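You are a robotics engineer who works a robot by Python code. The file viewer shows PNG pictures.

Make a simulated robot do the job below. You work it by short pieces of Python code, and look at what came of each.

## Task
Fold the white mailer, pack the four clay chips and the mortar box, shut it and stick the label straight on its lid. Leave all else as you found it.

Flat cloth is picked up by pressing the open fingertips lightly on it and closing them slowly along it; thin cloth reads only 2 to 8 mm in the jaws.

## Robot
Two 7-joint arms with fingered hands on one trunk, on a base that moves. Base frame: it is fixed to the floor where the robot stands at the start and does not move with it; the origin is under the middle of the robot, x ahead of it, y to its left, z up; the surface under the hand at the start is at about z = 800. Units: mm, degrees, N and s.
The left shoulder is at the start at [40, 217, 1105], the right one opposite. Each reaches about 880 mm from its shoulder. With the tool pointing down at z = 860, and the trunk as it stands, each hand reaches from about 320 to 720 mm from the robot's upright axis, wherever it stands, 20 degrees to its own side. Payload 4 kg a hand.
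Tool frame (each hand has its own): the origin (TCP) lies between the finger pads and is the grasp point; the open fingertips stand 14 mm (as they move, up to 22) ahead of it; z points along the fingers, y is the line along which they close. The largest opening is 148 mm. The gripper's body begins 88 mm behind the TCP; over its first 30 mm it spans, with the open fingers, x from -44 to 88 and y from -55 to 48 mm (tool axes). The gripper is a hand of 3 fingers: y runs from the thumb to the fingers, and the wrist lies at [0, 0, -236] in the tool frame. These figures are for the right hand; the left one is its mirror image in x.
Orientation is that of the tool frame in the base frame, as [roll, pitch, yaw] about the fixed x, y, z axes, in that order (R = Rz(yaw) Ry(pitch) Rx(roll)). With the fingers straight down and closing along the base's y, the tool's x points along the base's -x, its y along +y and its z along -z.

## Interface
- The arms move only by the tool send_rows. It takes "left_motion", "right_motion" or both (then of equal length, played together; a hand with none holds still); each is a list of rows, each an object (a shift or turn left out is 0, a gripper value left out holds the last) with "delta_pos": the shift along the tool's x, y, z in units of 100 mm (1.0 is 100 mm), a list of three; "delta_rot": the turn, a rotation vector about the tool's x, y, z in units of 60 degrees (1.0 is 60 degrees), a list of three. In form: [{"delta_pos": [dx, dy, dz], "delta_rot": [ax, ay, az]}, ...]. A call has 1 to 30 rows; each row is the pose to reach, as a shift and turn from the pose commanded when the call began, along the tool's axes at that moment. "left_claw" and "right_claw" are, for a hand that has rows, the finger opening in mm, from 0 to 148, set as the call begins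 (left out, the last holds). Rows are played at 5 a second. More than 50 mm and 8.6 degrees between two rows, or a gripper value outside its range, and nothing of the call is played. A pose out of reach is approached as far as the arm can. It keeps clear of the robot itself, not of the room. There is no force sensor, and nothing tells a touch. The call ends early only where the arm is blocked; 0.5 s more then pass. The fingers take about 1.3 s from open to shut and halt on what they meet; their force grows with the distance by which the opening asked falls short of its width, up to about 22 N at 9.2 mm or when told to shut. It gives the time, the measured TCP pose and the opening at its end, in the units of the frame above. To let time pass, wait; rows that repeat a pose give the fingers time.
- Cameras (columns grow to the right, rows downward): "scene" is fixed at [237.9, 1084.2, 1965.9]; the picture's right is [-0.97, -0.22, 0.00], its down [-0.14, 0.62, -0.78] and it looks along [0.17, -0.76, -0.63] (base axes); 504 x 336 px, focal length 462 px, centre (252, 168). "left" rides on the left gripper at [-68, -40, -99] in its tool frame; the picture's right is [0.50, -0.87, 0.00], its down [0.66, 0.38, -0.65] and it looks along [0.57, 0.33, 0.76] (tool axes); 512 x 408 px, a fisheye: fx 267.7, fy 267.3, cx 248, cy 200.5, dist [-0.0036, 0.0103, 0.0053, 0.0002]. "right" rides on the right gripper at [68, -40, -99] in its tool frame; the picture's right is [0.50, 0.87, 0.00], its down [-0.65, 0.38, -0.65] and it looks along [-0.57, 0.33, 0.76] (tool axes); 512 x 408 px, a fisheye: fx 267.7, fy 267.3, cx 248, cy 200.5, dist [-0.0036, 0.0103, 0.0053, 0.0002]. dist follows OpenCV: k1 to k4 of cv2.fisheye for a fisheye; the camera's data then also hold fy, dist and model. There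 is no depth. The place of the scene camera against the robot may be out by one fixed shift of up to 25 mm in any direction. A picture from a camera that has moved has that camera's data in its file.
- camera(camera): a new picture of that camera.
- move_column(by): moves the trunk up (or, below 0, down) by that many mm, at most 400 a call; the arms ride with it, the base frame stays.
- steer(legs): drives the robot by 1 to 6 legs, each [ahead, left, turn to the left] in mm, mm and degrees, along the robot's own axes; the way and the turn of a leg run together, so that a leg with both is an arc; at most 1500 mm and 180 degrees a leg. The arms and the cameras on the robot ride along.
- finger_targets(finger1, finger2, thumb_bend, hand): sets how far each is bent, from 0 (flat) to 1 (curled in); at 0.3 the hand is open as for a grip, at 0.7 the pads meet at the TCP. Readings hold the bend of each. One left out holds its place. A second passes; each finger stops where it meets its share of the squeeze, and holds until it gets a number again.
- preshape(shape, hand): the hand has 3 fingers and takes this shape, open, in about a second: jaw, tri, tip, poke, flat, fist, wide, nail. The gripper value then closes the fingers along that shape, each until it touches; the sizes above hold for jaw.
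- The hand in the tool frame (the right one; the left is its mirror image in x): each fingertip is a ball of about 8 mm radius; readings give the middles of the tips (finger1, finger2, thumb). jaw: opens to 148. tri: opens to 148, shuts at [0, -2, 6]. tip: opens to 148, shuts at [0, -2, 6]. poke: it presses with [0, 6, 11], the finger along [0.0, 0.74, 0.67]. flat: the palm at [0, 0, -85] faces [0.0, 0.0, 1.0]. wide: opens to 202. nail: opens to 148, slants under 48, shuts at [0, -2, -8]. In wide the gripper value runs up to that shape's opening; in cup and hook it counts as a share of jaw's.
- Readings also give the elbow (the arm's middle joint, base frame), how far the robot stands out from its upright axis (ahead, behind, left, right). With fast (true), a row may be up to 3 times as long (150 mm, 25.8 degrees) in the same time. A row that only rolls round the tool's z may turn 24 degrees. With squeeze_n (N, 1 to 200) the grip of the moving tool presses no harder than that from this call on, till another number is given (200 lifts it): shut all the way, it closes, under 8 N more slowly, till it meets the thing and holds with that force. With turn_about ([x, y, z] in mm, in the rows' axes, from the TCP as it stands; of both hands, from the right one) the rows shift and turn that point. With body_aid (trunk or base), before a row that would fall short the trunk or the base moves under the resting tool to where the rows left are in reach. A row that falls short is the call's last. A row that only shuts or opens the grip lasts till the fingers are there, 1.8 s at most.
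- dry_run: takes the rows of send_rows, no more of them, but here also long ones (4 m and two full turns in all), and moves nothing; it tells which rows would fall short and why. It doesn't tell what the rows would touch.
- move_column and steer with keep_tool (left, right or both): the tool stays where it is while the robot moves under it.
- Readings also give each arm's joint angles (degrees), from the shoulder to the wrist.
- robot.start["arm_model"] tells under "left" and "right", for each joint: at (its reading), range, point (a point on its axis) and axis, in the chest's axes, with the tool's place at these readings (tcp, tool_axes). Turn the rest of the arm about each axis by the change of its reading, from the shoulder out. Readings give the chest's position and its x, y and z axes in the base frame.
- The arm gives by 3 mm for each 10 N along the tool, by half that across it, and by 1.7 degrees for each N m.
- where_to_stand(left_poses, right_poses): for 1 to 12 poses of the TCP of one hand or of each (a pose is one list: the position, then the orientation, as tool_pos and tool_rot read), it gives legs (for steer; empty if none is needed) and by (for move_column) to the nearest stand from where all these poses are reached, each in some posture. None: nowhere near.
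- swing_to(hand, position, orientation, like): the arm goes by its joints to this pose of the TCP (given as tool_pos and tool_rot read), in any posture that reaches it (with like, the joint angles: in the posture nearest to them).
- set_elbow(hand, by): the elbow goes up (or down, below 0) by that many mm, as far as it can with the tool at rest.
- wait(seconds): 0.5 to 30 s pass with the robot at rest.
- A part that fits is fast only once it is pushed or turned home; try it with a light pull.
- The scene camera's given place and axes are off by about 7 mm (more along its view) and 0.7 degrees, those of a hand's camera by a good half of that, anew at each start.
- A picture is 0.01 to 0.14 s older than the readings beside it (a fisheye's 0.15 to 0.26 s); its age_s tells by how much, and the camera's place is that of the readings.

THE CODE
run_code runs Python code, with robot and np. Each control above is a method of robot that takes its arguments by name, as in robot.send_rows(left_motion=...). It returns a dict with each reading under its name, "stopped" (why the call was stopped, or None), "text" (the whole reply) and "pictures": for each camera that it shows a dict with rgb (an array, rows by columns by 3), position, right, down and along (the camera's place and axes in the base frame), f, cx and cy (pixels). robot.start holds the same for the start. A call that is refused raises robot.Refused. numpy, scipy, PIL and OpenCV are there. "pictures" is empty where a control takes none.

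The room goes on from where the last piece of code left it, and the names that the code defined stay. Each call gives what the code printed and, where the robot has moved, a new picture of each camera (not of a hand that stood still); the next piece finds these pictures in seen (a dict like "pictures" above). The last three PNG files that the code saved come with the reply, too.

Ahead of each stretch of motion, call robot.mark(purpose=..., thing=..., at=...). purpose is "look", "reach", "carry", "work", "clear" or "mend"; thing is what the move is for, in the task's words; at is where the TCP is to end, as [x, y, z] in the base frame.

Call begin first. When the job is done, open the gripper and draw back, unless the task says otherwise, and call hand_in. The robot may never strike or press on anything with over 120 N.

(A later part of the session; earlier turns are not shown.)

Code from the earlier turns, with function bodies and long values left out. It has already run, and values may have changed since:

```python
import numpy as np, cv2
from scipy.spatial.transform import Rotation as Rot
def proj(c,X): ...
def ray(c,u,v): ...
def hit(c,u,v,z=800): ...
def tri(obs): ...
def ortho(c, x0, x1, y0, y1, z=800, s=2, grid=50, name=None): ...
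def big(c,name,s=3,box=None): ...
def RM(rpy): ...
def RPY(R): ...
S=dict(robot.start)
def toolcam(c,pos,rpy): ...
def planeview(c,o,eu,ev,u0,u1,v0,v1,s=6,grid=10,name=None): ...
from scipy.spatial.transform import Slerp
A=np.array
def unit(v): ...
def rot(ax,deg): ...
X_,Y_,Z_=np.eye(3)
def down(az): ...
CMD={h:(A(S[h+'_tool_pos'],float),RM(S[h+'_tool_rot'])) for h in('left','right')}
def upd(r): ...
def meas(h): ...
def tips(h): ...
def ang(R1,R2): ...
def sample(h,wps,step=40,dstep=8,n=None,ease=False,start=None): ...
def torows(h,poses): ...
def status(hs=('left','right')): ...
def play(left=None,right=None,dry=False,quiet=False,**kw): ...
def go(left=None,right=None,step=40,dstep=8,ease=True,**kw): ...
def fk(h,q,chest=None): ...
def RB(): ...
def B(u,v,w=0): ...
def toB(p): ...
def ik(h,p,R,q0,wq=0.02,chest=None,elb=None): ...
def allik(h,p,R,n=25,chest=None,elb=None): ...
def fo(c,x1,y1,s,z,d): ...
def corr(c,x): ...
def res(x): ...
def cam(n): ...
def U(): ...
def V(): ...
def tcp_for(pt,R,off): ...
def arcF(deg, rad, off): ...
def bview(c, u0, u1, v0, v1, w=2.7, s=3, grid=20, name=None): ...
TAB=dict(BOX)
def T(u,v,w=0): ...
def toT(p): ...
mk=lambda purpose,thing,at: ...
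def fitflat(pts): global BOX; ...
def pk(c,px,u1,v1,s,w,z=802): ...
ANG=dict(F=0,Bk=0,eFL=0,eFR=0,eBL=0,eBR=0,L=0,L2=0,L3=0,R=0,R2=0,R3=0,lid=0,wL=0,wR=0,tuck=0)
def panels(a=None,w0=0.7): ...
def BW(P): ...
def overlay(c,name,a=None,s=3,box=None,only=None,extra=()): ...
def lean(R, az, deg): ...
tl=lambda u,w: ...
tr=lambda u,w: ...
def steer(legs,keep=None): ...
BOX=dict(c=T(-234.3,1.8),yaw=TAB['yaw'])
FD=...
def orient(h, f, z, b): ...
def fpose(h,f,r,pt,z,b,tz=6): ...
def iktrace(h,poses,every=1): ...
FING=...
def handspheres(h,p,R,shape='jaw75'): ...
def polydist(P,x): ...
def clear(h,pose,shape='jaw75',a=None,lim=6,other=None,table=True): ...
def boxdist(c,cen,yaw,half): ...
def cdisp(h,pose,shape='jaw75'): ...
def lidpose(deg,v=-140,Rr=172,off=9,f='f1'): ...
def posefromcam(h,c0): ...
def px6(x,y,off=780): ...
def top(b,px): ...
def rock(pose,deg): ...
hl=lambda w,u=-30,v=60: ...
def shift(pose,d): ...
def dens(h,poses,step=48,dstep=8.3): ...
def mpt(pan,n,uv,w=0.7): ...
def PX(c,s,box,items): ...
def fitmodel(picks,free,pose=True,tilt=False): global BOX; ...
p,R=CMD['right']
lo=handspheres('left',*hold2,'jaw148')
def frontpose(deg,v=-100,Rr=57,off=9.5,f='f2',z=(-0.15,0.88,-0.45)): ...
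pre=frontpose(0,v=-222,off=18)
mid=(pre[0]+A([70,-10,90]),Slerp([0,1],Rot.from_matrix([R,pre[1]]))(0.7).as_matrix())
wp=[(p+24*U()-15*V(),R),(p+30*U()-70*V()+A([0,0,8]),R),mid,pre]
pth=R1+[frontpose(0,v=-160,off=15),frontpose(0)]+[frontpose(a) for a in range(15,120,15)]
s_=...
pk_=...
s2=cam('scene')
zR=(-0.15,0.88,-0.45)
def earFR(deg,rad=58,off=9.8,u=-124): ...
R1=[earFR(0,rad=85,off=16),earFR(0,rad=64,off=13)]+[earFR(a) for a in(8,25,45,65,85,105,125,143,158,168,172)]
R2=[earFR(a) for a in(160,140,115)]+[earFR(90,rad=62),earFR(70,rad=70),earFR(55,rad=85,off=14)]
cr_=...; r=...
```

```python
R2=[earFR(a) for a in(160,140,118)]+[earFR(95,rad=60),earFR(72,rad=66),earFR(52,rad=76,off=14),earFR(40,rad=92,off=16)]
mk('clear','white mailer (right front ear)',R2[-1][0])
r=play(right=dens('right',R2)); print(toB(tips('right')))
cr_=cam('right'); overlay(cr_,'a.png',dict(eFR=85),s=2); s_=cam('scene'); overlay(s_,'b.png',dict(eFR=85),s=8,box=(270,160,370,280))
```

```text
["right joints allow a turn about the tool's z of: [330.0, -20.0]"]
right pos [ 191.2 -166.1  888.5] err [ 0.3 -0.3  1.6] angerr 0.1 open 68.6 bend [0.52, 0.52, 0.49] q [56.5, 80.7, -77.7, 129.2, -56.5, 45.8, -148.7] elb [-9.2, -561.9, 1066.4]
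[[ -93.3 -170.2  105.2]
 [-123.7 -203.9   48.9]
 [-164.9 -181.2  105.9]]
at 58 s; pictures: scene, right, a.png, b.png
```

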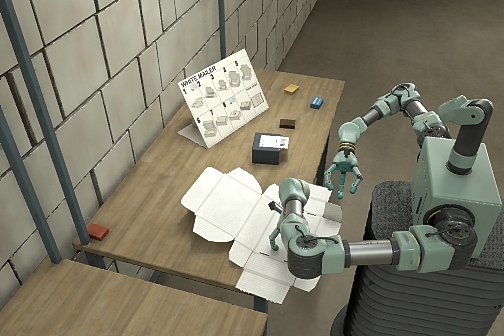

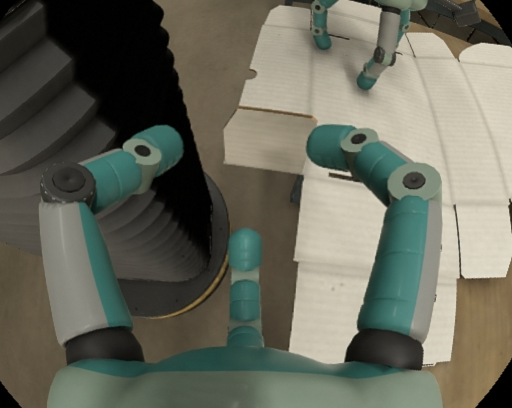

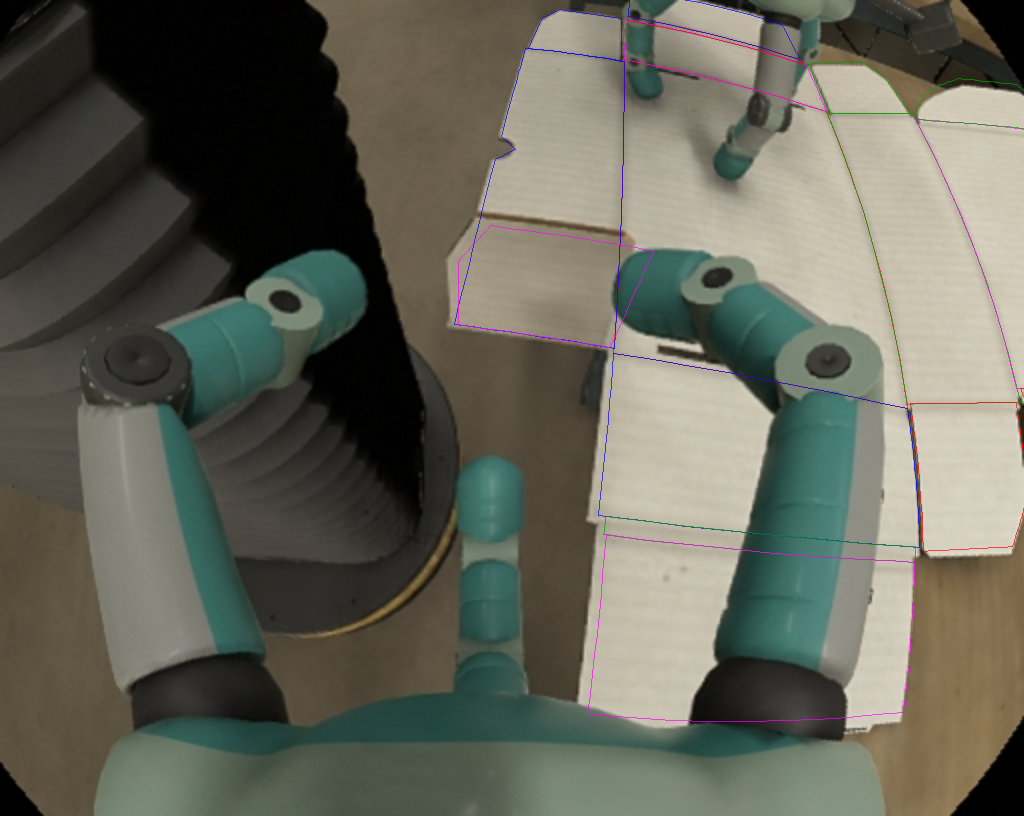

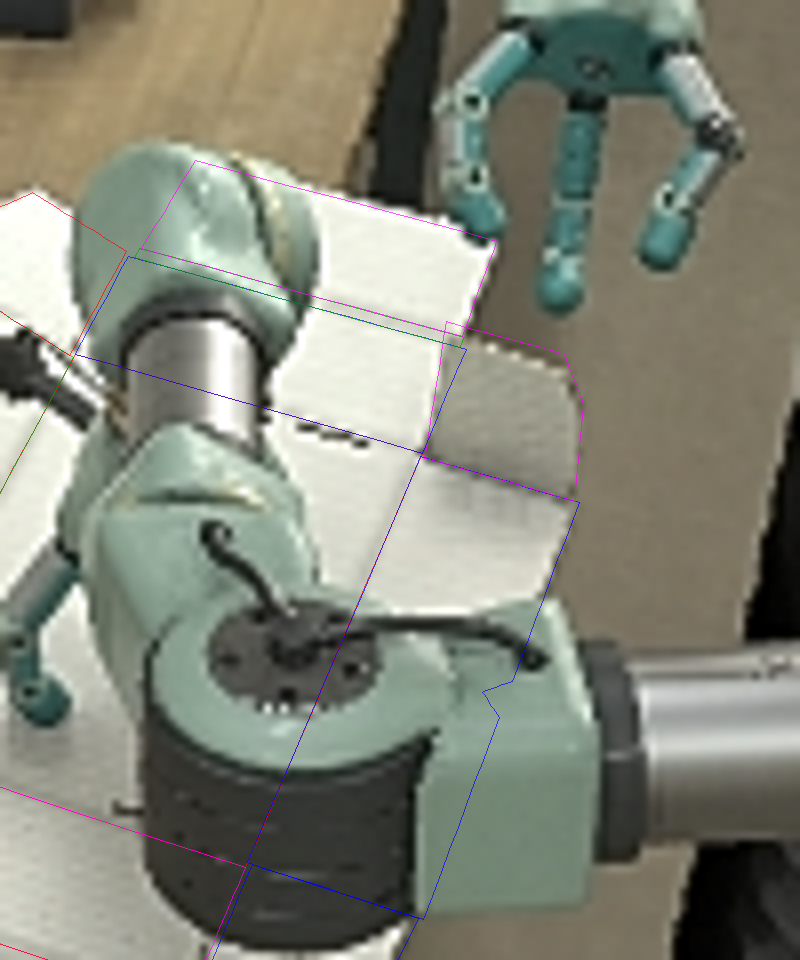

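```python
ANG.update(eFR=88,wR=0)
pk_=PX(cr_,2,(0,0),[('base',(-59.4,-119.5),(659,350)),('F',(-154,-123),(448,326)),('R3',(-75.3,-275.5),(579,706)),('R',(-82,-198),(587,520)),('eFR',(-136,-199.5),(476,213)),('eFR',(-148,-176),(447,259)),('F',(-154,10.7),(499,137)),('F',(-154,-10.7),(493,160)),('F',(-154,123),(524,48)),('base',(83,-123.4),(910,405)),('R3',(75.3,-275.5),(903,722))])
pk_+=PX(s_,8,(270,160),[('eFR',(-136,-199.5),(562,361)),('F',(-154,-123),(577,502)),('R3',(-75.3,-275.5),(494,240)),('base',(-59.4,-119.5),(366,441))])
fitmodel(pk_,['eFR'])
def backpose(deg,Rr=191,v=-158,off=9.8,f='f2'):
    a=np.radians(deg); e=A([np.cos(a),0,np.sin(a)]); n=A([-np.sin(a),0,np.cos(a)])
    zu=np.interp(deg,[20,50,90,130,170],[.55,.38,.05,-.1,-.1]); zz=np.interp(deg,[20,90,150],[-.48,-.5,-.6])
    z=(zu,np.sqrt(1-zu**2-zz**2),zz)
    return fpose('right',f,42,A([82,v,0.7])+Rr*e-off*n,z,(0,0,-1),tz=4)
def hold_at(h,u,v,azb,w,lean_az=None,lean_deg=0):
    R=down(BOX['yaw']+azb)
    if lean_deg: R=lean(R,BOX['yaw']+lean_az,lean_deg)
    return (B(u,v,w),R)
hF=lambda w: hold_at('left',4,254,170,w,290,3)
FING['jaw118']=[(35,-88),(67,-45),(68,-13),(66.5,6)]
lo=handspheres('left',*hF(18.5),'jaw118')
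for a in(23,40,60,80,95,110,130,145): print(a,'R',clear('right',backpose(a),a=dict(Bk=a,lid=0),other=lo,lim=8),cdisp('right',backpose(a)),'| L',clear('left',hF(18.5),'jaw118',a=dict(Bk=a,lid=0),lim=12,table=False))
for f in('f2','f1'):
    pre=backpose(19,v=-215,f=f)
    mid=(pre[0]+A([-90,15,75]),Slerp([0,1],Rot.from_matrix([CMD['right'][1],pre[1]]))(0.7).as_matrix())
    pth=[mid,pre]+[backpose(a,f=f) for a in(20,40,60,80,100,120,140)]+[backpose(150,120,-120,f=f),backpose(168,60,-100,f=f)]
    print(f,cdisp('right',mid),cdisp('right',pre)); iktrace('right',pth); play(right=pth,left=[hF(50)],dry=True)
```

```text
c [346.4  -4. ] T [-247.8    0.9] yaw -10.5 tilt 0 {'eFR': 87.8}
res [1.2 0.3 4.9 2.1 4.4 3.1 0.6 0.8 0.2 2.7 3.9 0.9 1.2 1.4 1.5]
23 R f21/wR:-6 f22/wR:-2 f2tip/wR:4 (79, 'palm') | L thtip/L3:1 f2tip/L2:1 f2tip/L3:1 f2tip/L:2 th2/L3:5 f22/L2:5 f22/L3:6 f22/L:6
40 R f21/wR:-7 f22/wR:-5 f2tip/wR:3 (112, 'palm') | L thtip/L3:1 f2tip/L2:1 f2tip/L3:1 f2tip/L:2 th2/L3:5 f22/L2:5 f22/L3:6 f22/L:6
60 R f21/wR:-5 f22/wR:-5 f2tip/wR:2 (143, 'f21') | L thtip/L3:1 f2tip/L2:1 f2tip/L3:1 f2tip/L:2 th2/L3:5 f22/L2:5 f22/L3:6 f22/L:6
80 R f22/wR:-2 f21/wR:-2 f2tip/wR:1 (169, 'f21') | L thtip/L3:1 f2tip/L2:1 f2tip/L3:1 f2tip/L:2 th2/L3:5 f22/L2:5 f22/L3:6 f22/L:6
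95 R f22/wR:-0 f2tip/wR:0 f21/wR:1 (186, 'f21') | L thtip/L3:1 f2tip/L2:1 f2tip/L3:1 f2tip/L:2 th2/L3:5 f22/L2:5 f22/L3:6 f22/L:6
110 R f2tip/wR:-1 f22/wR:-0 f21/wR:2 thtip/tuck:7 (206, 'f21') | L thtip/L3:1 f2tip/L2:1 f2tip/L3:1 f2tip/L:2 th2/L3:5 f22/L2:5 f22/L3:6 f22/L:6
130 R f2tip/wR:-2 f22/wR:-1 f21/wR:5 (228, 'palm') | L thtip/L3:1 f2tip/L2:1 f2tip/L3:1 f2tip/L:2 th2/L3:5 f22/L2:5 f22/L3:6 f22/L:6
145 R f2tip/wR:-3 f22/wR:-1 f21/wR:5 (238, 'palm') | L thtip/L3:1 f2tip/L2:1 f2tip/L3:1 f2tip/L:2 th2/L3:5 f22/L2:5 f22/L3:6 f22/L:6
f2 (80, 'f21') (29, 'palm')
0 e0.1 [  79.2   60.8  -79.6   88.9  -66.9   45.8 -118.8] elb [ 113.4 -511.9 1076.1] wr [ 100.1 -393.5  278.3]
1 e0.0 [  74.6   50.3  -82.9   73.5  -70.7   31.3 -108.8] elb [ 160.1 -469.2 1044.6] wr [ 146.7 -363.1  205.4]
2 e0.1 [ 78.8  45.6 -89.5  76.  -78.4  25.  -93.2] elb [ 183.9 -447.  1055.4] wr [ 145.8 -306.2  208.6]
3 e0.1 [  82.9   49.1  -85.5   80.   -73.3   37.9 -105.7] elb [ 172.3 -463.4 1078.8] wr [ 140.1 -321.7  269. ]
4 e0.0 [  86.4   52.9  -83.1   85.8  -69.6   49.  -114.7] elb [ 156.  -480.5 1097.3] wr [ 121.7 -334.7  315.5]
5 e0.0 [  88.2   56.6  -81.1   92.5  -66.1   58.6 -123.2] elb [ 137.9 -495.9 1106.5] wr [  96.2 -342.8  342.6]
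6 e0.0 [  88.9   61.   -80.8  102.9  -65.4   61.5 -124.3] elb [ 115.4 -512.3 1109.7] wr [  55.8 -341.4  350.2]
7 e0.0 [  88.1   65.1  -82.   114.8  -67.1   59.5 -121.5] elb [  92.8 -526.3 1106.9] wr [   8.3 -334.5  337.8]
8 e0.0 [  85.1   68.3  -84.9  125.4  -71.9   54.  -117. ] elb [  74.8 -535.8 1097.5] wr [ -37.  -326.9  304.8]
9 e0.0 [  79.6   58.5  -88.4  115.8  -75.6   49.1 -118.9] elb [ 125.1 -503.1 1070.5] wr [   3.8 -285.2  246.5]
10 e0.0 [  74.6   51.5  -88.2  103.5  -73.4   49.3 -127.8] elb [ 154.3 -474.3 1043.1] wr [  46.1 -265.2  200.1]
every row is in reach
left fingertips at the last pose, as now bent (base frame): [[390.0, 291.0, 847.0], [362.0, 217.0, 843.0], [440.0, 229.0, 843.0]]
right fingertips at the last pose, as now bent (base frame): [[392.0, -71.0, 873.0], [353.0, -107.0, 823.0], [319.0, -67.0, 873.0]]
f1 (66, 'f11') (8, 'cam')
0 e0.2 [ 84.2  63.3 -95.2  90.7 -28.6  29.7 -61.2] elb [ 101.6 -520.4 1086.9] wr [  85.9 -406.   236.5]
1 e0.1 [  94.1   47.8 -119.2   73.5  -14.1   19.2  -22.8] elb [ 177.1 -460.2 1113.2] wr [ 146.6 -363.2  205.3]
2 e0.0 [  96.    42.1 -121.9   76.   -11.1   11.5  -17.4] elb [ 200.1 -433.  1123.1] wr [ 145.7 -306.1  208.6]
3 e0.0 [ 105.2   44.8 -125.6   80.   -15.5   23.   -19.2] elb [ 183.3 -447.1 1164.5] wr [ 140.1 -321.8  269. ]
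4 e0.0 [ 112.7   48.3 -127.3   85.8  -20.    33.9  -22.3] elb [ 159.6 -463.9 1192.8] wr [ 121.7 -334.7  315.5]
5 e0.0 [ 117.9   52.  -127.8   92.5  -24.2   44.   -27. ] elb [ 135.5 -480.7 1206.5] wr [  96.2 -342.8  342.6]
6 e0.0 [ 122.9   55.9 -130.   102.9  -27.9   46.3  -27.3] elb [ 110.3 -497.1 1214. ] wr [  55.8 -341.4  350.2]
7 e0.0 [ 126.6   59.  -134.1  114.8  -31.8   42.5  -24.5] elb [  90.1 -509.6 1215.2] wr [   8.3 -334.5  337.8]
8 e0.0 [ 127.4   60.4 -139.8  125.4  -35.7   33.9  -21.2] elb [  82.6 -515.6 1210.2] wr [ -37.  -326.8  304.8]
9 e0.0 [ 111.4   51.5 -132.9  115.8  -32.5   28.3  -25.6] elb [ 147.3 -479.3 1179.2] wr [   3.7 -285.2  246.6]
10 e0.0 [ 100.2   46.1 -126.8  103.5  -30.6   31.3  -32.6] elb [ 181.5 -453.6 1139. ] wr [  46.1 -265.2  200.1]
every row is in reach
left fingertips at the last pose, as now bent (base frame): [[390.0, 291.0, 847.0], [362.0, 217.0, 843.0], [440.0, 229.0, 843.0]]
right fingertips at the last pose, as now bent (base frame): [[353.0, -107.0, 823.0], [319.0, -67.0, 874.0], [392.0, -71.0, 874.0]]
at 58 s; pictures: scene
```

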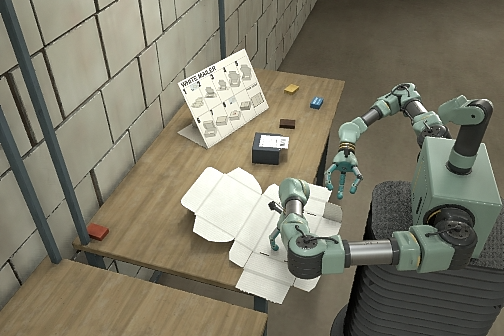

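```python
pre=backpose(19,v=-212)
mid=(pre[0]+A([-110,5,70]),Slerp([0,1],Rot.from_matrix([CMD['right'][1],pre[1]]))(0.7).as_matrix())
R1=sample('right',[(CMD['right'][0]+A([40,-20,30]),CMD['right'][1]),mid,pre],n=15,ease=True)
pl,Rl=meas('left'); CMD['left']=(A([pl[0],pl[1],CMD['left'][0][2]]),Rl)
L1=sample('left',[(pl+A([0,8,22]),Rl),hF(48),hF(30)],n=12,ease=True)+[hF(21),hF(16),hF(12.5)]
print([clear('right',q,lim=10) for q in R1],[cdisp('right',q)[0] for q in R1]); print([clear('left',q,'jaw118',lim=8,table=False) for q in L1[1:12]])
mk('reach','white mailer (left flap and lid wing)',pre[0])
r=play(left=L1,right=R1,left_claw=118)
print(toB(tips('left')),toB(tips('right')))
cl_=cam('left'); cr_=cam('right'); overlay(cl_,'a.png',s=2); overlay(cr_,'b.png',s=2)
```

```text
['', '', '', '', '', '', '', '', '', '', '', '', '', '', ''] [214, 196, 176, 156, 139, 124, 112, 97, 82, 74, 66, 58, 50, 36, 31]
['', '', '', '', '', '', '', '', '', '', '']
["left joints allow a turn about the tool's z of: [180.0, -190.0]", "right joints allow a turn about the tool's z of: [360.0, -60.0]"]
left pos [396.6 247.4 817.7] err [-0.   2.4  5.2] angerr 0.7 open 117.4 bend [0.38, 0.38, 0.38] q [84.0, 40.6, -90.2, 94.1, -129.9, 107.0, -0.8] elb [207.3, 443.8, 1077.5]
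right pos [ 583.9 -249.6  893.4] err [2.2 0.4 1. ] angerr 0.4 open 68.6 bend [0.52, 0.52, 0.49] q [75.1, 51.0, -82.9, 75.5, -73.1, 30.8, -106.0] elb [158.9, -469.9, 1048.4]
[[-20.1 318.7  14.7]
 [-39.8 204.9  10.9]
 [ 68.7 245.1  10.4]] [[ 314.  -210.2  109.8]
 [ 267.7 -211.6   54.4]
 [ 258.1 -164.1  110.1]]
at 61 s; pictures: scene, right, left, a.png, b.png
```

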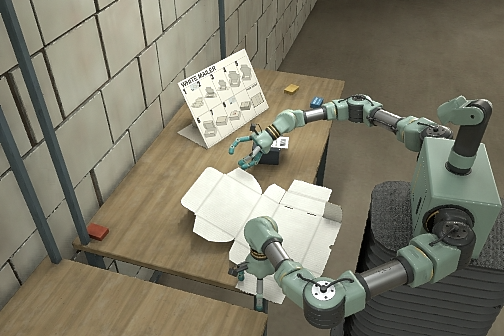

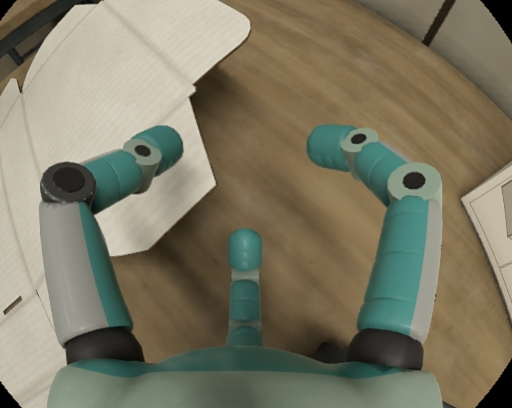

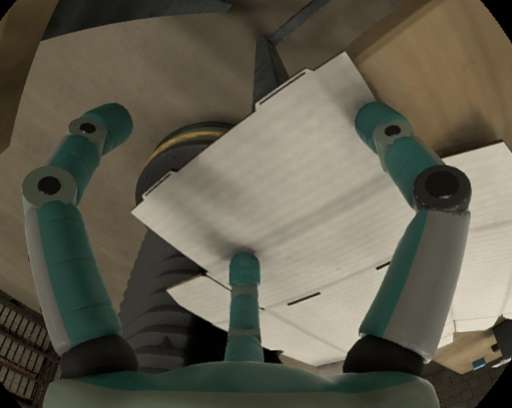

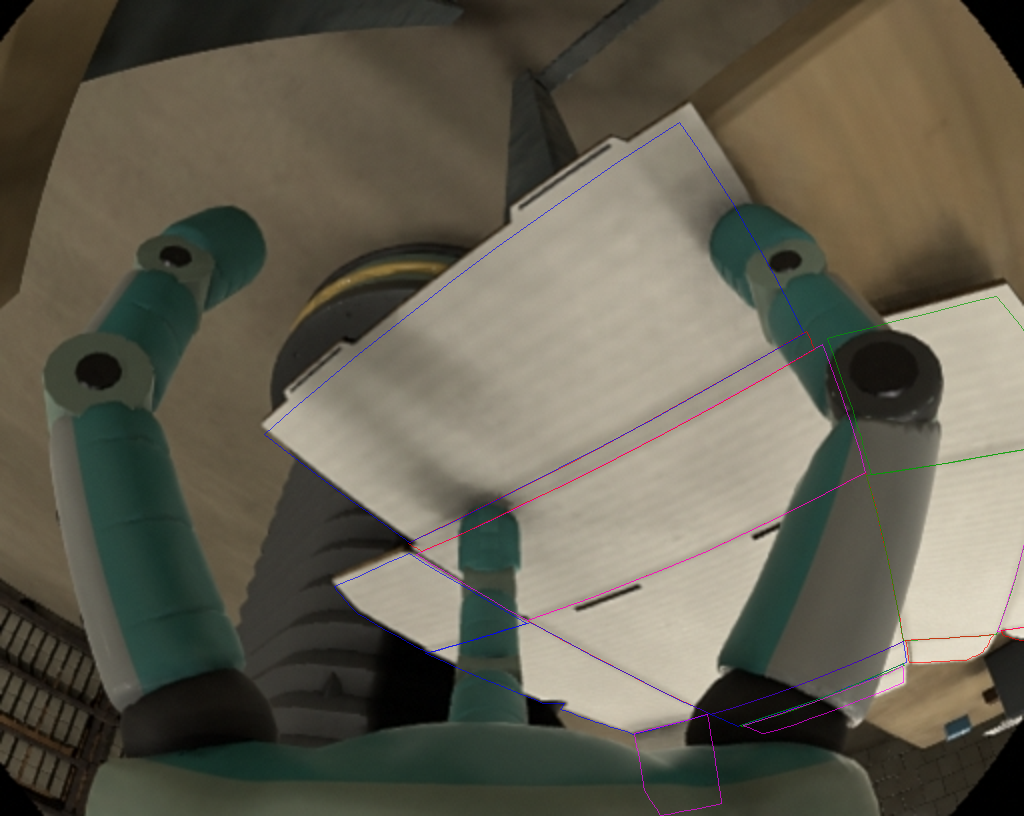

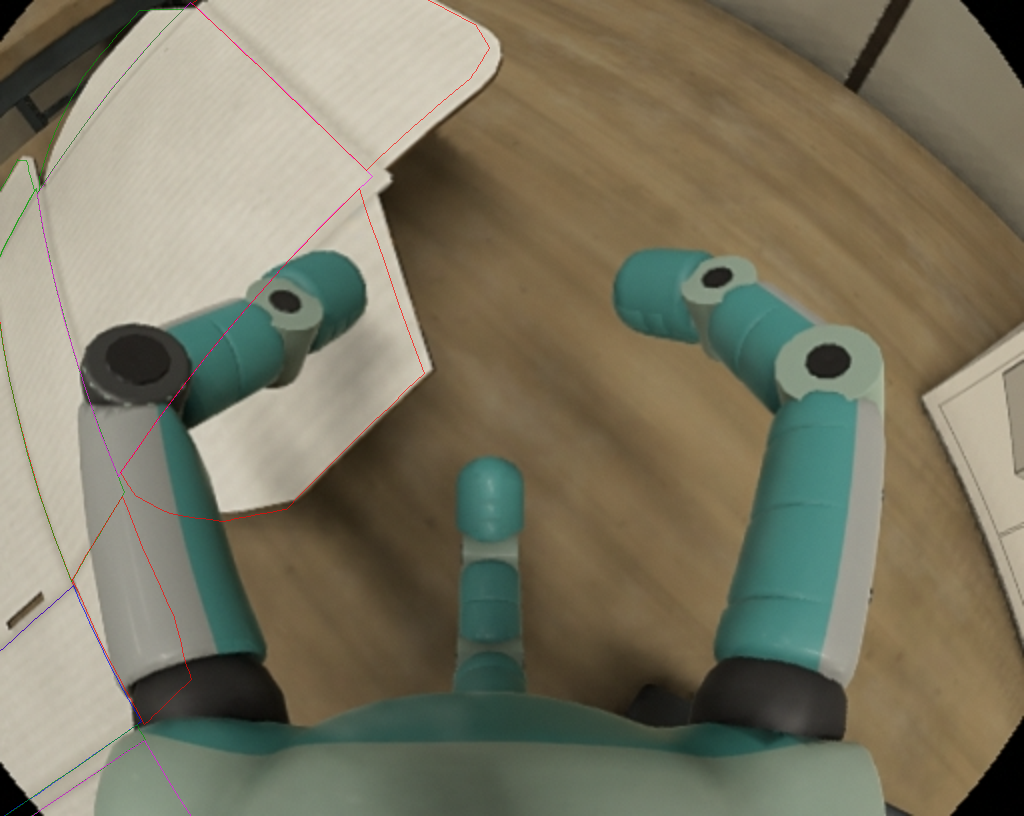

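```python
CMD['right']=meas('right')
R1=[backpose(19,v=-190),backpose(20,v=-165,Rr=188),backpose(25,v=-156,Rr=188)]+[backpose(a,v=-156,Rr=188) for a in(33,43,54,65,76,87,97,105,110)]
mk('work','white mailer (break the back wall crease)',backpose(168,60,-100)[0])
r=play(right=dens('right',R1)); print(toB(tips('right')))
ANG.update(Bk=104,lid=8,wR=8)
cl_=cam('left'); cr_=cam('right'); s_=cam('scene'); overlay(cl_,'a.png',s=2); overlay(cr_,'b.png',s=2); overlay(s_,'c.png',s=6,box=(200,110,370,320))
```

```text
["right joints allow a turn about the tool's z of: [330.0, -50.0]"]
right pos [ 347.7 -143.9 1019.6] err [ 0.4 -0.4  1.2] angerr 0.3 open 68.2 bend [0.52, 0.52, 0.49] q [88.4, 63.5, -79.8, 110.4, -67.3, 60.6, -121.0] elb [105.3, -520.9, 1104.8]
[[  61.8 -122.4  235.2]
 [  27.1 -157.7  182.2]
 [ -10.7 -123.2  235.4]]
at 64 s; pictures: scene, right, a.png, b.png, c.png
```

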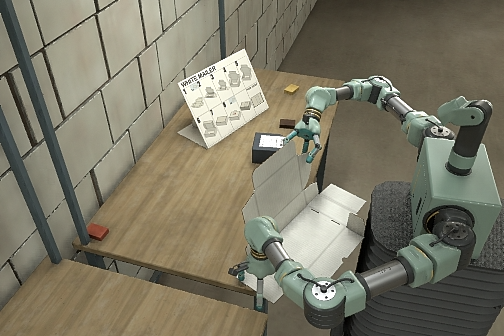

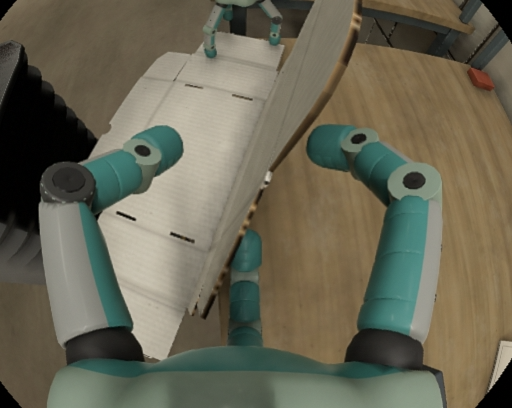

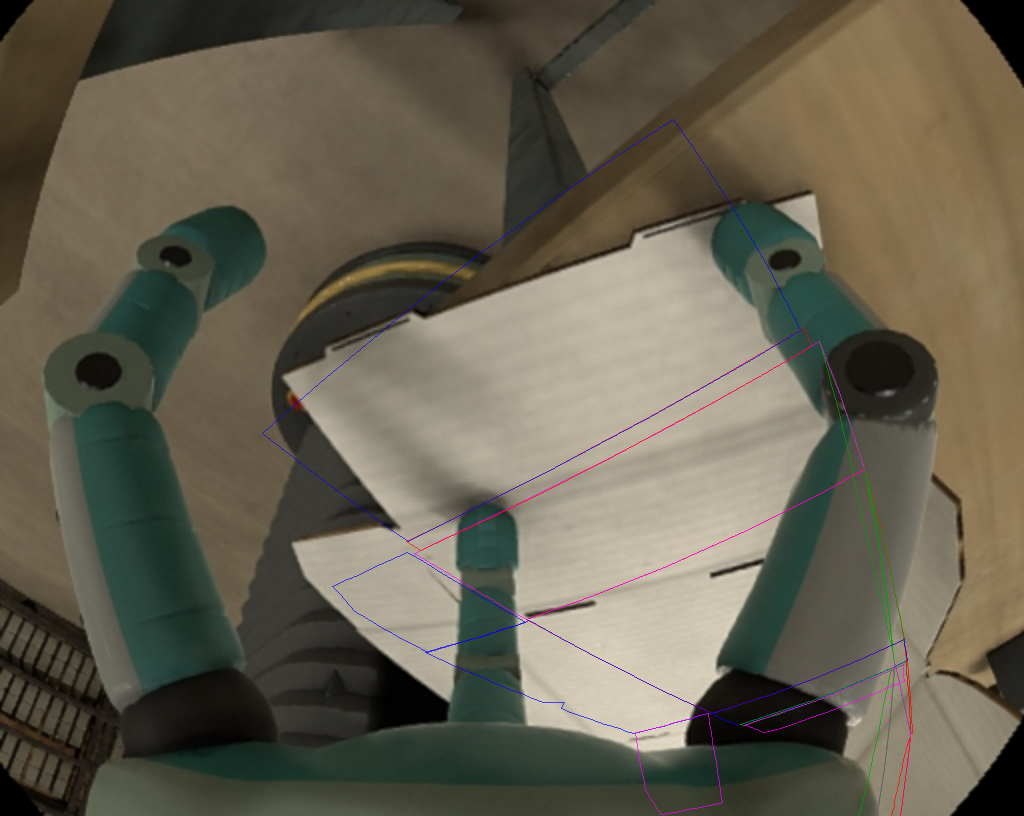

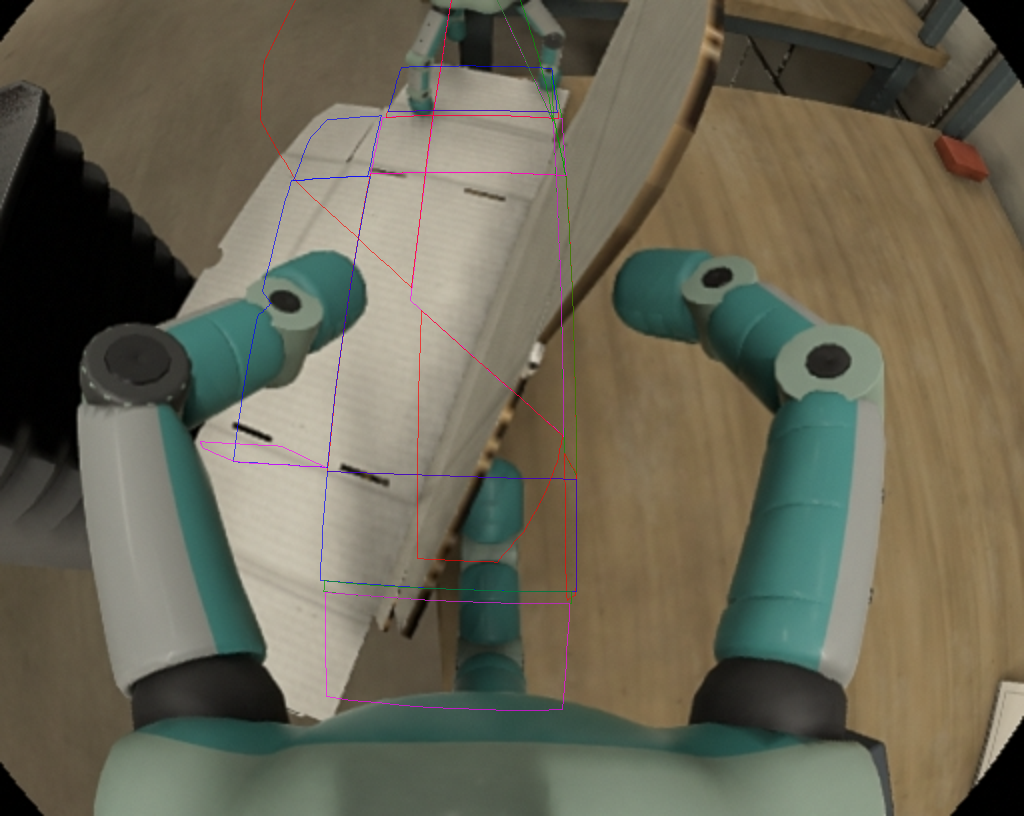

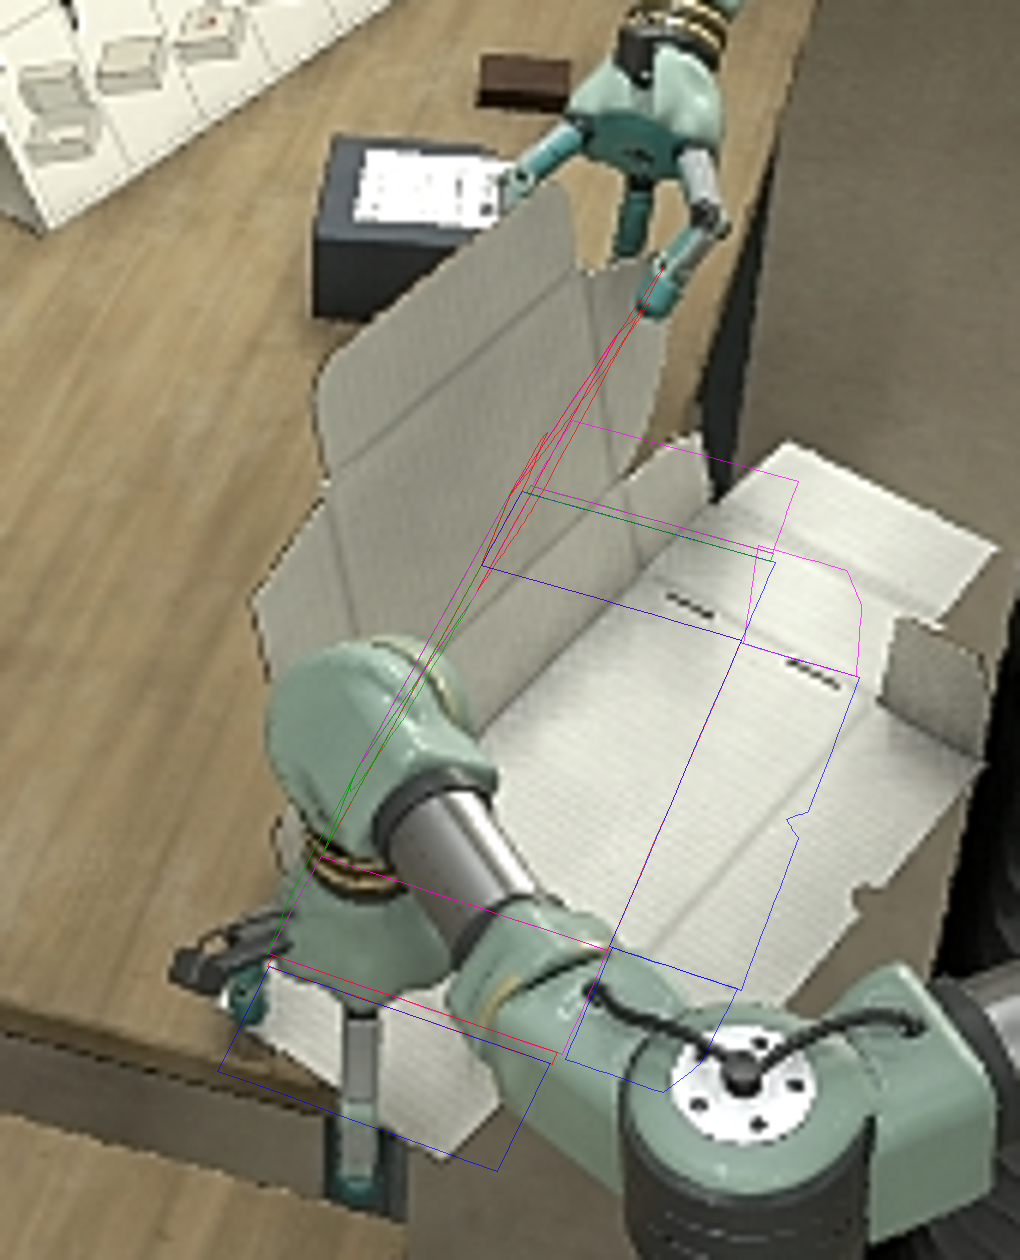

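```python
ANG.update(Bk=75,lid=5,wR=10)
BOX['yaw']-=18; BOX['c']=BOX['c']+A([-60,-10,0])
pk_=PX(s_,6,(200,110),[('base',(-59.4,-119.5),(839,687)),('base',(-26.3,-119.5),(787,661)),('base',(26.4,-119.5),(712,616)),('base',(60,-119.5),(667,593)),('R3',(75.3,-275.5),(790,440)),('R3',(-75.3,-275.5),(998,548)),
  ('F',(-154,-123),(986,765)),('F',(-154,-10.7),(884,888)),('F',(-154,10.7),(861,915)),('L3',(-75.3,275.5),(443,1160)),('wL',(284,180),(252,600)),('lid',(310,114),(328,483)),('lid',(310,-114),(584,270)),('eBR',(136,-199.5),(699,433))])
pk_+=PX(cr_,2,(0,0),[('base',(-59.4,-119.5),(233,426)),('base',(-26.3,-119.5),(271,438)),('base',(26.4,-119.5),(342,467)),('base',(60,-119.5),(388,483)),('base',(26.4,119.5),(464,190)),('base',(60,119.5),(504,198)),('base',(-26.3,119.5),(405,175)),('R3',(75.3,-275.5),(332,720)),('lid',(311,-116),(537,352)),('wR',(284,-180),(408,637))])
pk_+=PX(cl_,2,(0,0),[('L3',(75.3,275.5),(814,193)),('L3',(-75.3,275.5),(283,377)),('base',(-26.3,119.5),(594,603)),('base',(-59.4,119.5),(527,616)),('base',(26.4,119.5),(711,575)),('eFL',(-136,199.5),(293,543))])
fitmodel(pk_,['Bk','lid','wR'])
print(toB(tips('left')),toB(tips('right')))
for n,uv in(('back-left',(82,125)),('back-right',(82,-125)),('front-left',(-82,125)),('front-right',(-82,-125))): print(n,toT(B(*uv)))
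overlay(s_,'c.png',s=6,box=(200,110,370,320))
```

```text
c [290.6   6. ] T [-304.2    6.4] yaw -27.5 tilt 0 {'Bk': 70.8, 'lid': 8.7, 'wR': 7.2}
res [ 2.8  2.8  3.3  2.9  4.6  4.2  2.4  1.9  1.4  1.6  2.1  0.9  0.5  3.   5.8  6.3  4.1  4.4  3.2  3.   3.   5.8 40.9 12.   2.1  1.6  1.9  2.4  2.2  4.2]
[[-56.8 314.2  16. ]
 [-43.7 199.6  11.9]
 [ 49.4 269.3  11.8]] [[ 149.1  -82.1  235.2]
 [ 126.2 -126.   182.2]
 [  80.  -104.   235.4]]
back-left [-180.1   89.7    0. ]
back-right [-277.3 -140.6    0. ]
front-left [-331.1  153.5    0. ]
front-right [-428.4  -76.8    0. ]
at 64 s; pictures: c.png
```

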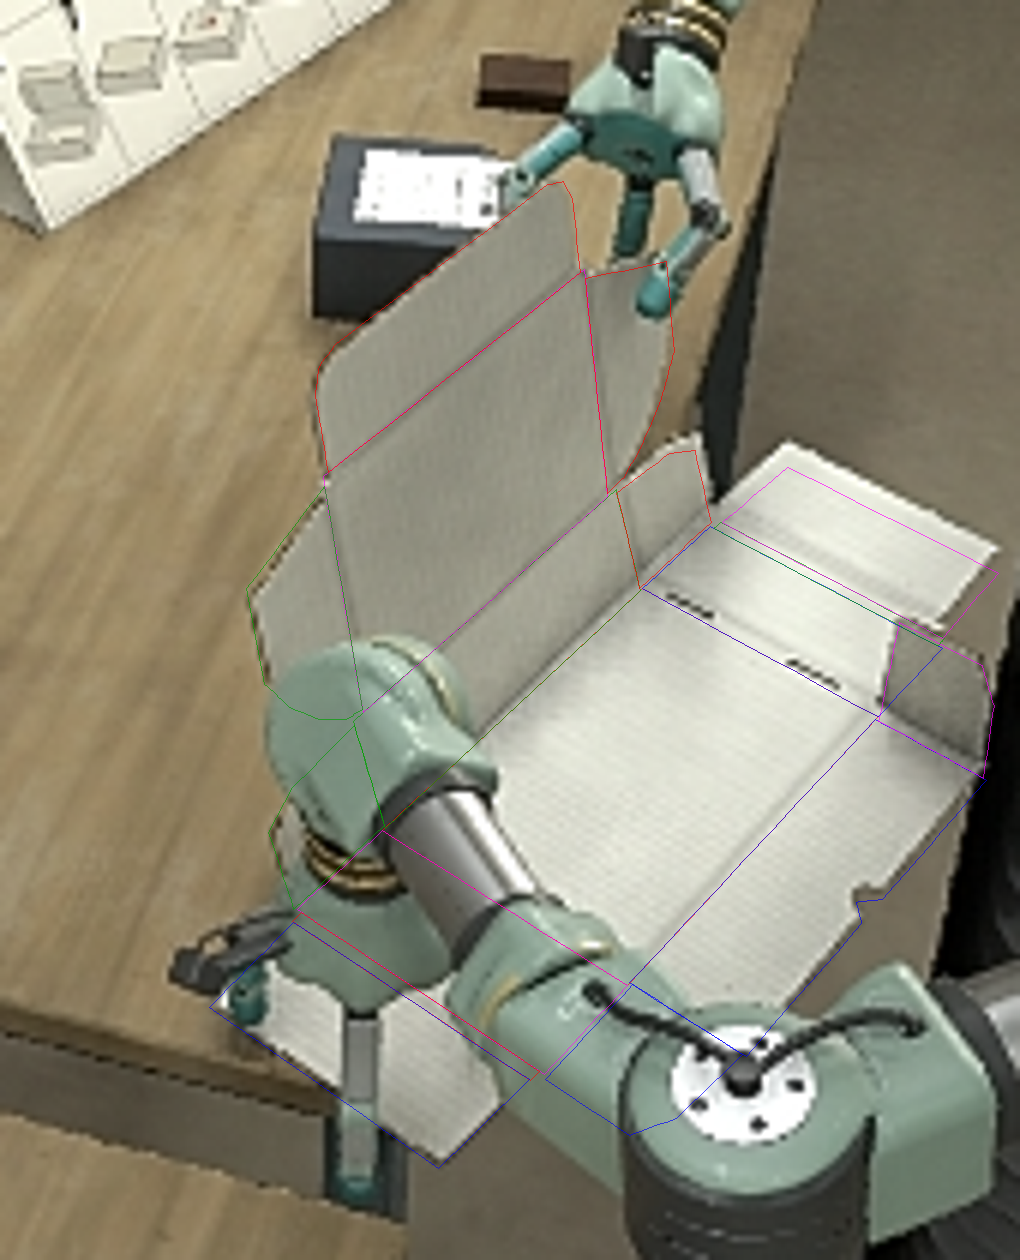

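```python
CMD['right']=meas('right')
def wingpose(deg,Rr=165,v=-150,r=42,off=9.8,psi=10,zn=-0.45,f='f2'):
    a=np.radians(deg); e=A([np.cos(a),0,np.sin(a)]); n=A([-np.sin(a),0,np.cos(a)]); ps=np.radians(psi)
    z=zn*n+np.sqrt(1-zn**2)*(np.cos(ps)*Y_+np.sin(ps)*e)
    b=-n*0.5-Z_*0.5
    return fpose('right',f,r,A([82,v,0.7])+Rr*e-off*n,z,b,tz=4)
w1=wingpose(26,v=-138)
print(toB(w1[0]),ang(w1[1],CMD['right'][1]))
sl=Slerp([0,1],Rot.from_matrix([CMD['right'][1],w1[1]]))
def hookat(deg,Rr,v,R):
    a=np.radians(deg); e=A([np.cos(a),0,np.sin(a)]); n=A([-np.sin(a),0,np.cos(a)])
    return (B(*(A([82,v,0.7])+Rr*e-9.8*n))-R@(FD['right']['f2']*42+Z_*4),R)
R1=[hookat(a,np.interp(a,[26,75],[165,184]),np.interp(a,[26,75],[-138,-130]),sl(np.interp(a,[26,79],[1,0])).as_matrix()) for a in(75,68,60,52,44,37,31,27)]+[w1]
for a,q in zip((75,68,60,52,44,37,31,27,26),R1): print(a,clear('right',q,a=dict(Bk=a,lid=0,wR=8),lim=8),cdisp('right',q))
piv=tips('left')[1].copy(); dyaw=TAB['yaw']-BOX['yaw']
def about(pose,deg): R=rot(Z_,deg); return (piv+R@(pose[0]-piv),R@pose[1])
R2=[about(w1,dyaw*f) for f in(.06,.18,.34,.52,.7,.86,.96,1)]
print([cdisp('right',q) for q in R2],toT(piv+rot(Z_,dyaw)@(BOX['c']-piv)))
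iktrace('right',R1+R2,4); r=play(right=R1+R2,dry=True)
```

```text
[ 229.2 -125.2  104.1] 37.56613225188663
75 f2tip/wR:3 f22/wR:5 (192, 'f21')
68 f2tip/wR:4 f1tip/tuck:5 f22/wR:6 f12/tuck:6 (173, 'f21')
60 f1tip/tuck:-3 f12/tuck:-3 f11/tuck:-2 f2tip/wR:5 f22/wR:6 f1tip/lid:6 (152, 'f21')
52 f1tip/tuck:-6 f12/tuck:-5 f1tip/lid:3 f11/tuck:5 f2tip/wR:6 f22/wR:6 f20/wR:7 f12/lid:7 (134, 'f21')
44 f1tip/tuck:4 f20/wR:6 f12/tuck:6 f2tip/wR:6 f22/wR:7 f1tip/lid:7 f21/wR:7 (119, 'f20')
37 f20/wR:6 f2tip/wR:7 f22/wR:7 f21/wR:7 (104, 'palm')
31 f20/wR:6 f2tip/wR:7 f22/wR:7 f21/wR:8 (93, 'palm')
27 f20/wR:7 f2tip/wR:7 f22/wR:7 (87, 'palm')
26 f20/wR:7 f2tip/wR:7 f22/wR:8 (85, 'palm')
[(80, 'palm'), (73, 'palm'), (69, 'body'), (60, 'wrist'), (54, 'wrist'), (55, 'wrist'), (56, 'wrist'), (56, 'wrist')] [-223.2    7.7    0. ]
0 e0.0 [  86.8   64.5  -79.9  109.2  -67.4   58.3 -121.9] elb [  97.2 -524.  1101.2] wr [ 185.5 -306.2  337.1]
4 e0.0 [  76.9   68.7  -83.9  111.5  -77.4   27.2 -105.9] elb [  70.3 -536.6 1073.1] wr [ 176.  -332.1  251. ]
8 e0.0 [  55.4   67.5  -69.9  114.1 -125.3   16.5  -62. ] elb [  55.9 -533.7 1020.4] wr [ 149.9 -332.5  183.3]
12 e0.1 [  57.2   51.   -59.9   86.2  -73.7   37.  -132.4] elb [ 131.8 -474.3  983.5] wr [ 255.3 -281.1  183.3]
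16 e0.0 [  66.9   31.8  -59.1   49.8  -68.6   64.  -165.1] elb [ 217.1 -377.3  993.5] wr [ 341.5 -215.3  183.3]
every row is in reach
right fingertips at the last pose, as now bent (base frame): [[621.0, -143.0, 928.0], [591.0, -156.0, 862.0], [555.0, -117.0, 913.0]]
at 64 s; pictures: scene
```

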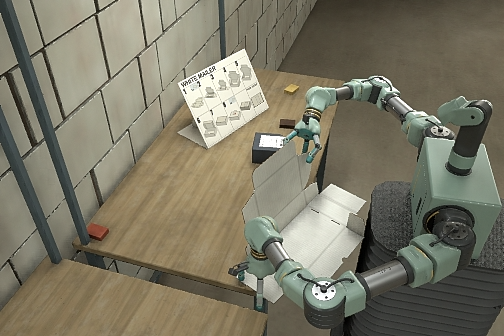

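```python
w1=wingpose(26,v=-150,psi=18)
sl=Slerp([0,1],Rot.from_matrix([CMD['right'][1],w1[1]]))
plan=[(75,184,-142,0.0),(70,184,-162,0.05),(62,184,-166,0.15),(53,182,-166,0.3),(44,178,-164,0.5),(36,172,-160,0.7),(30,168,-154,0.88),(26,165,-150,1)]
R1=[hookat(a,Rr,v,sl(f).as_matrix()) for a,Rr,v,f in plan]
for (a,*_),q in zip(plan,R1): print(a,clear('right',q,a=dict(Bk=a,lid=0,wR=8),lim=8),cdisp('right',q))
def about2(pose,deg): R=rot(Z_,deg); return (piv+R@(pose[0]-piv),rot(Z_,deg*0.55)@pose[1])
R2=[about2(w1,dyaw*f) for f in(.06,.18,.34,.52,.7,.86,.96,1)]
print([cdisp('right',q) for q in R2]); iktrace('right',R1+R2,4); r=play(right=R1+R2,dry=True)
if 'every row' in r['text']:
    mk('mend','white mailer (swing it back onto the table)',R2[-1][0])
    r=play(right=dens('right',R1))
    r=play(right=[w1],right_claw=0,squeeze_n=10)
    print(toB(tips('right')),S['right_fingertips'])
    cr_=cam('right'); overlay(cr_,'b.png',dict(Bk=36,lid=0),s=2)
```

```text
75 f2tip/wR:5 f22/wR:7 (186, 'f21')
70 f1tip/tuck:8 (165, 'f21')
62 f1tip/tuck:7 (142, 'f21')
53  (118, 'f21')
44  (100, 'f21')
36  (94, 'f20')
30  (89, 'palm')
26  (88, 'palm')
[(82, 'palm'), (73, 'palm'), (71, 'palm'), (69, 'body'), (59, 'wrist'), (55, 'wrist'), (54, 'wrist'), (54, 'wrist')]
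0 e0.0 [  86.9   64.8  -79.7  106.9  -65.6   63.5 -127.2] elb [  95.5 -525.  1101.7] wr [ 195.7 -313.3  339.1]
4 e0.0 [  75.6   71.7  -81.   108.5  -66.    34.1 -120.5] elb [  53.2 -544.5 1075.1] wr [ 190.6 -360.9  257.7]
8 e0.0 [  36.3   63.8  -47.6  116.3 -141.4   23.5  -54.1] elb [  37.2 -525.1  972.3] wr [ 136.  -333.7  171.5]
12 e0.1 [  55.    49.3  -59.1   88.8  -89.7   24.9 -108.6] elb [ 133.3 -467.1  971.3] wr [ 239.8 -263.9  171.5]
15 e0.0 [  57.8   39.3  -55.1   73.5  -81.2   35.  -128.6] elb [ 174.8 -418.9  962. ] wr [ 281.5 -223.9  171.4]
every row is in reach
right fingertips at the last pose, as now bent (base frame): [[618.0, -167.0, 929.0], [588.0, -168.0, 862.0], [563.0, -123.0, 914.0]]
["right joints allow a turn about the tool's z of: [320.0, -140.0]"]
right pos [ 428.7 -223.2  903.9] err [-1.9  0.3 -0.8] angerr 0.3 open 68.3 bend [0.52, 0.52, 0.49] q [40.9, 67.7, -56.0, 119.8, -156.8, 21.7, -35.2] elb [34.3, -537.5, 998.9]
["right joints allow a turn about the tool's z of: [320.0, -140.0]"]
right pos [ 429.  -223.   903.7] err [-1.6  0.5 -1. ] angerr 0.3 open 4.1 bend [0.76, 0.71, 0.63] q [40.7, 67.6, -55.8, 119.8, -157.0, 21.6, -35.1] elb [31.1, -534.5, 995.8]
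[[ 228.7 -146.9  110.1]
 [ 225.2 -153.5   89.8]
 [ 218.3 -142.4  109.1]] [[5.1, 2.2, -8.3], [-15.4, 8.8, -9.7], [0.6, -8.2, -8.7]]
at 71 s; pictures: scene, right, b.png
```

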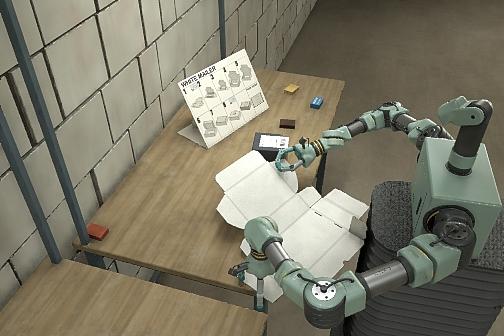

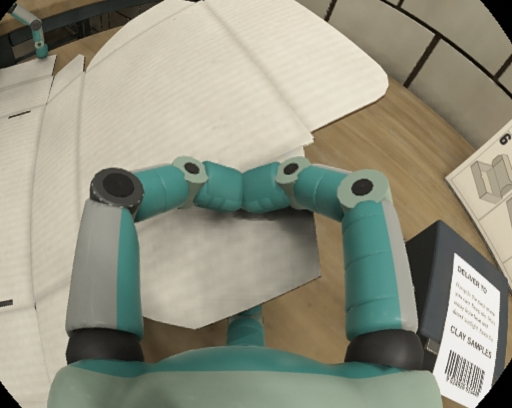

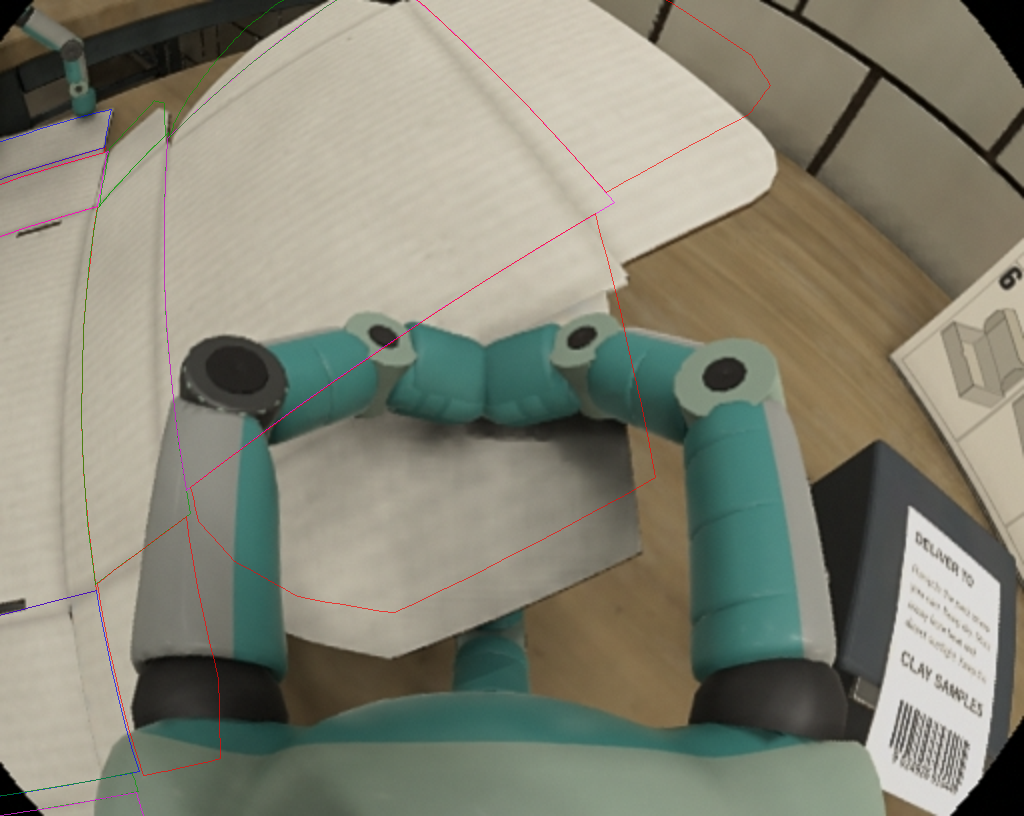

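```python
r=play(right=R2); print(toB(tips('right')),S['right_opening']); status(['left'])
BOX=dict(c=piv+rot(Z_,dyaw)@(BOX['c']-piv),yaw=TAB['yaw']); BOX['c'][2]=800
ANG.update(Bk=33,lid=0,wR=15)
cl_=cam('left'); cr_=cam('right'); s_=cam('scene'); overlay(cl_,'a.png',s=2); overlay(cr_,'b.png',s=2); overlay(s_,'c.png',s=6,box=(170,130,370,320))
```

```text
["right joints allow a turn about the tool's z of: [200.0, -180.0]"]
right pos [ 589.8 -154.6  903.9] err [ 0.   1.6 -0.8] angerr 0.3 open 3.3 bend [0.76, 0.72, 0.63] q [93.1, 40.3, -123.7, 75.1, -124.3, -23.5, -21.1] elb [206.1, -423.4, 1106.2]
[[341.4 -11.8 110.3]
 [341.6 -18.1  92.8]
 [330.3  -9.6 109.3]] 3.3
left pos [397.7 247.  817.1] err [1.1 2.  4.6] angerr 0.8 open 117.1 bend [0.38, 0.39, 0.38] q [84.2, 40.6, -90.2, 94.1, -129.8, 107.2, -0.9] elb [204.2, 443.6, 1076.1]
at 74 s; pictures: scene, right, a.png, b.png, c.png
```

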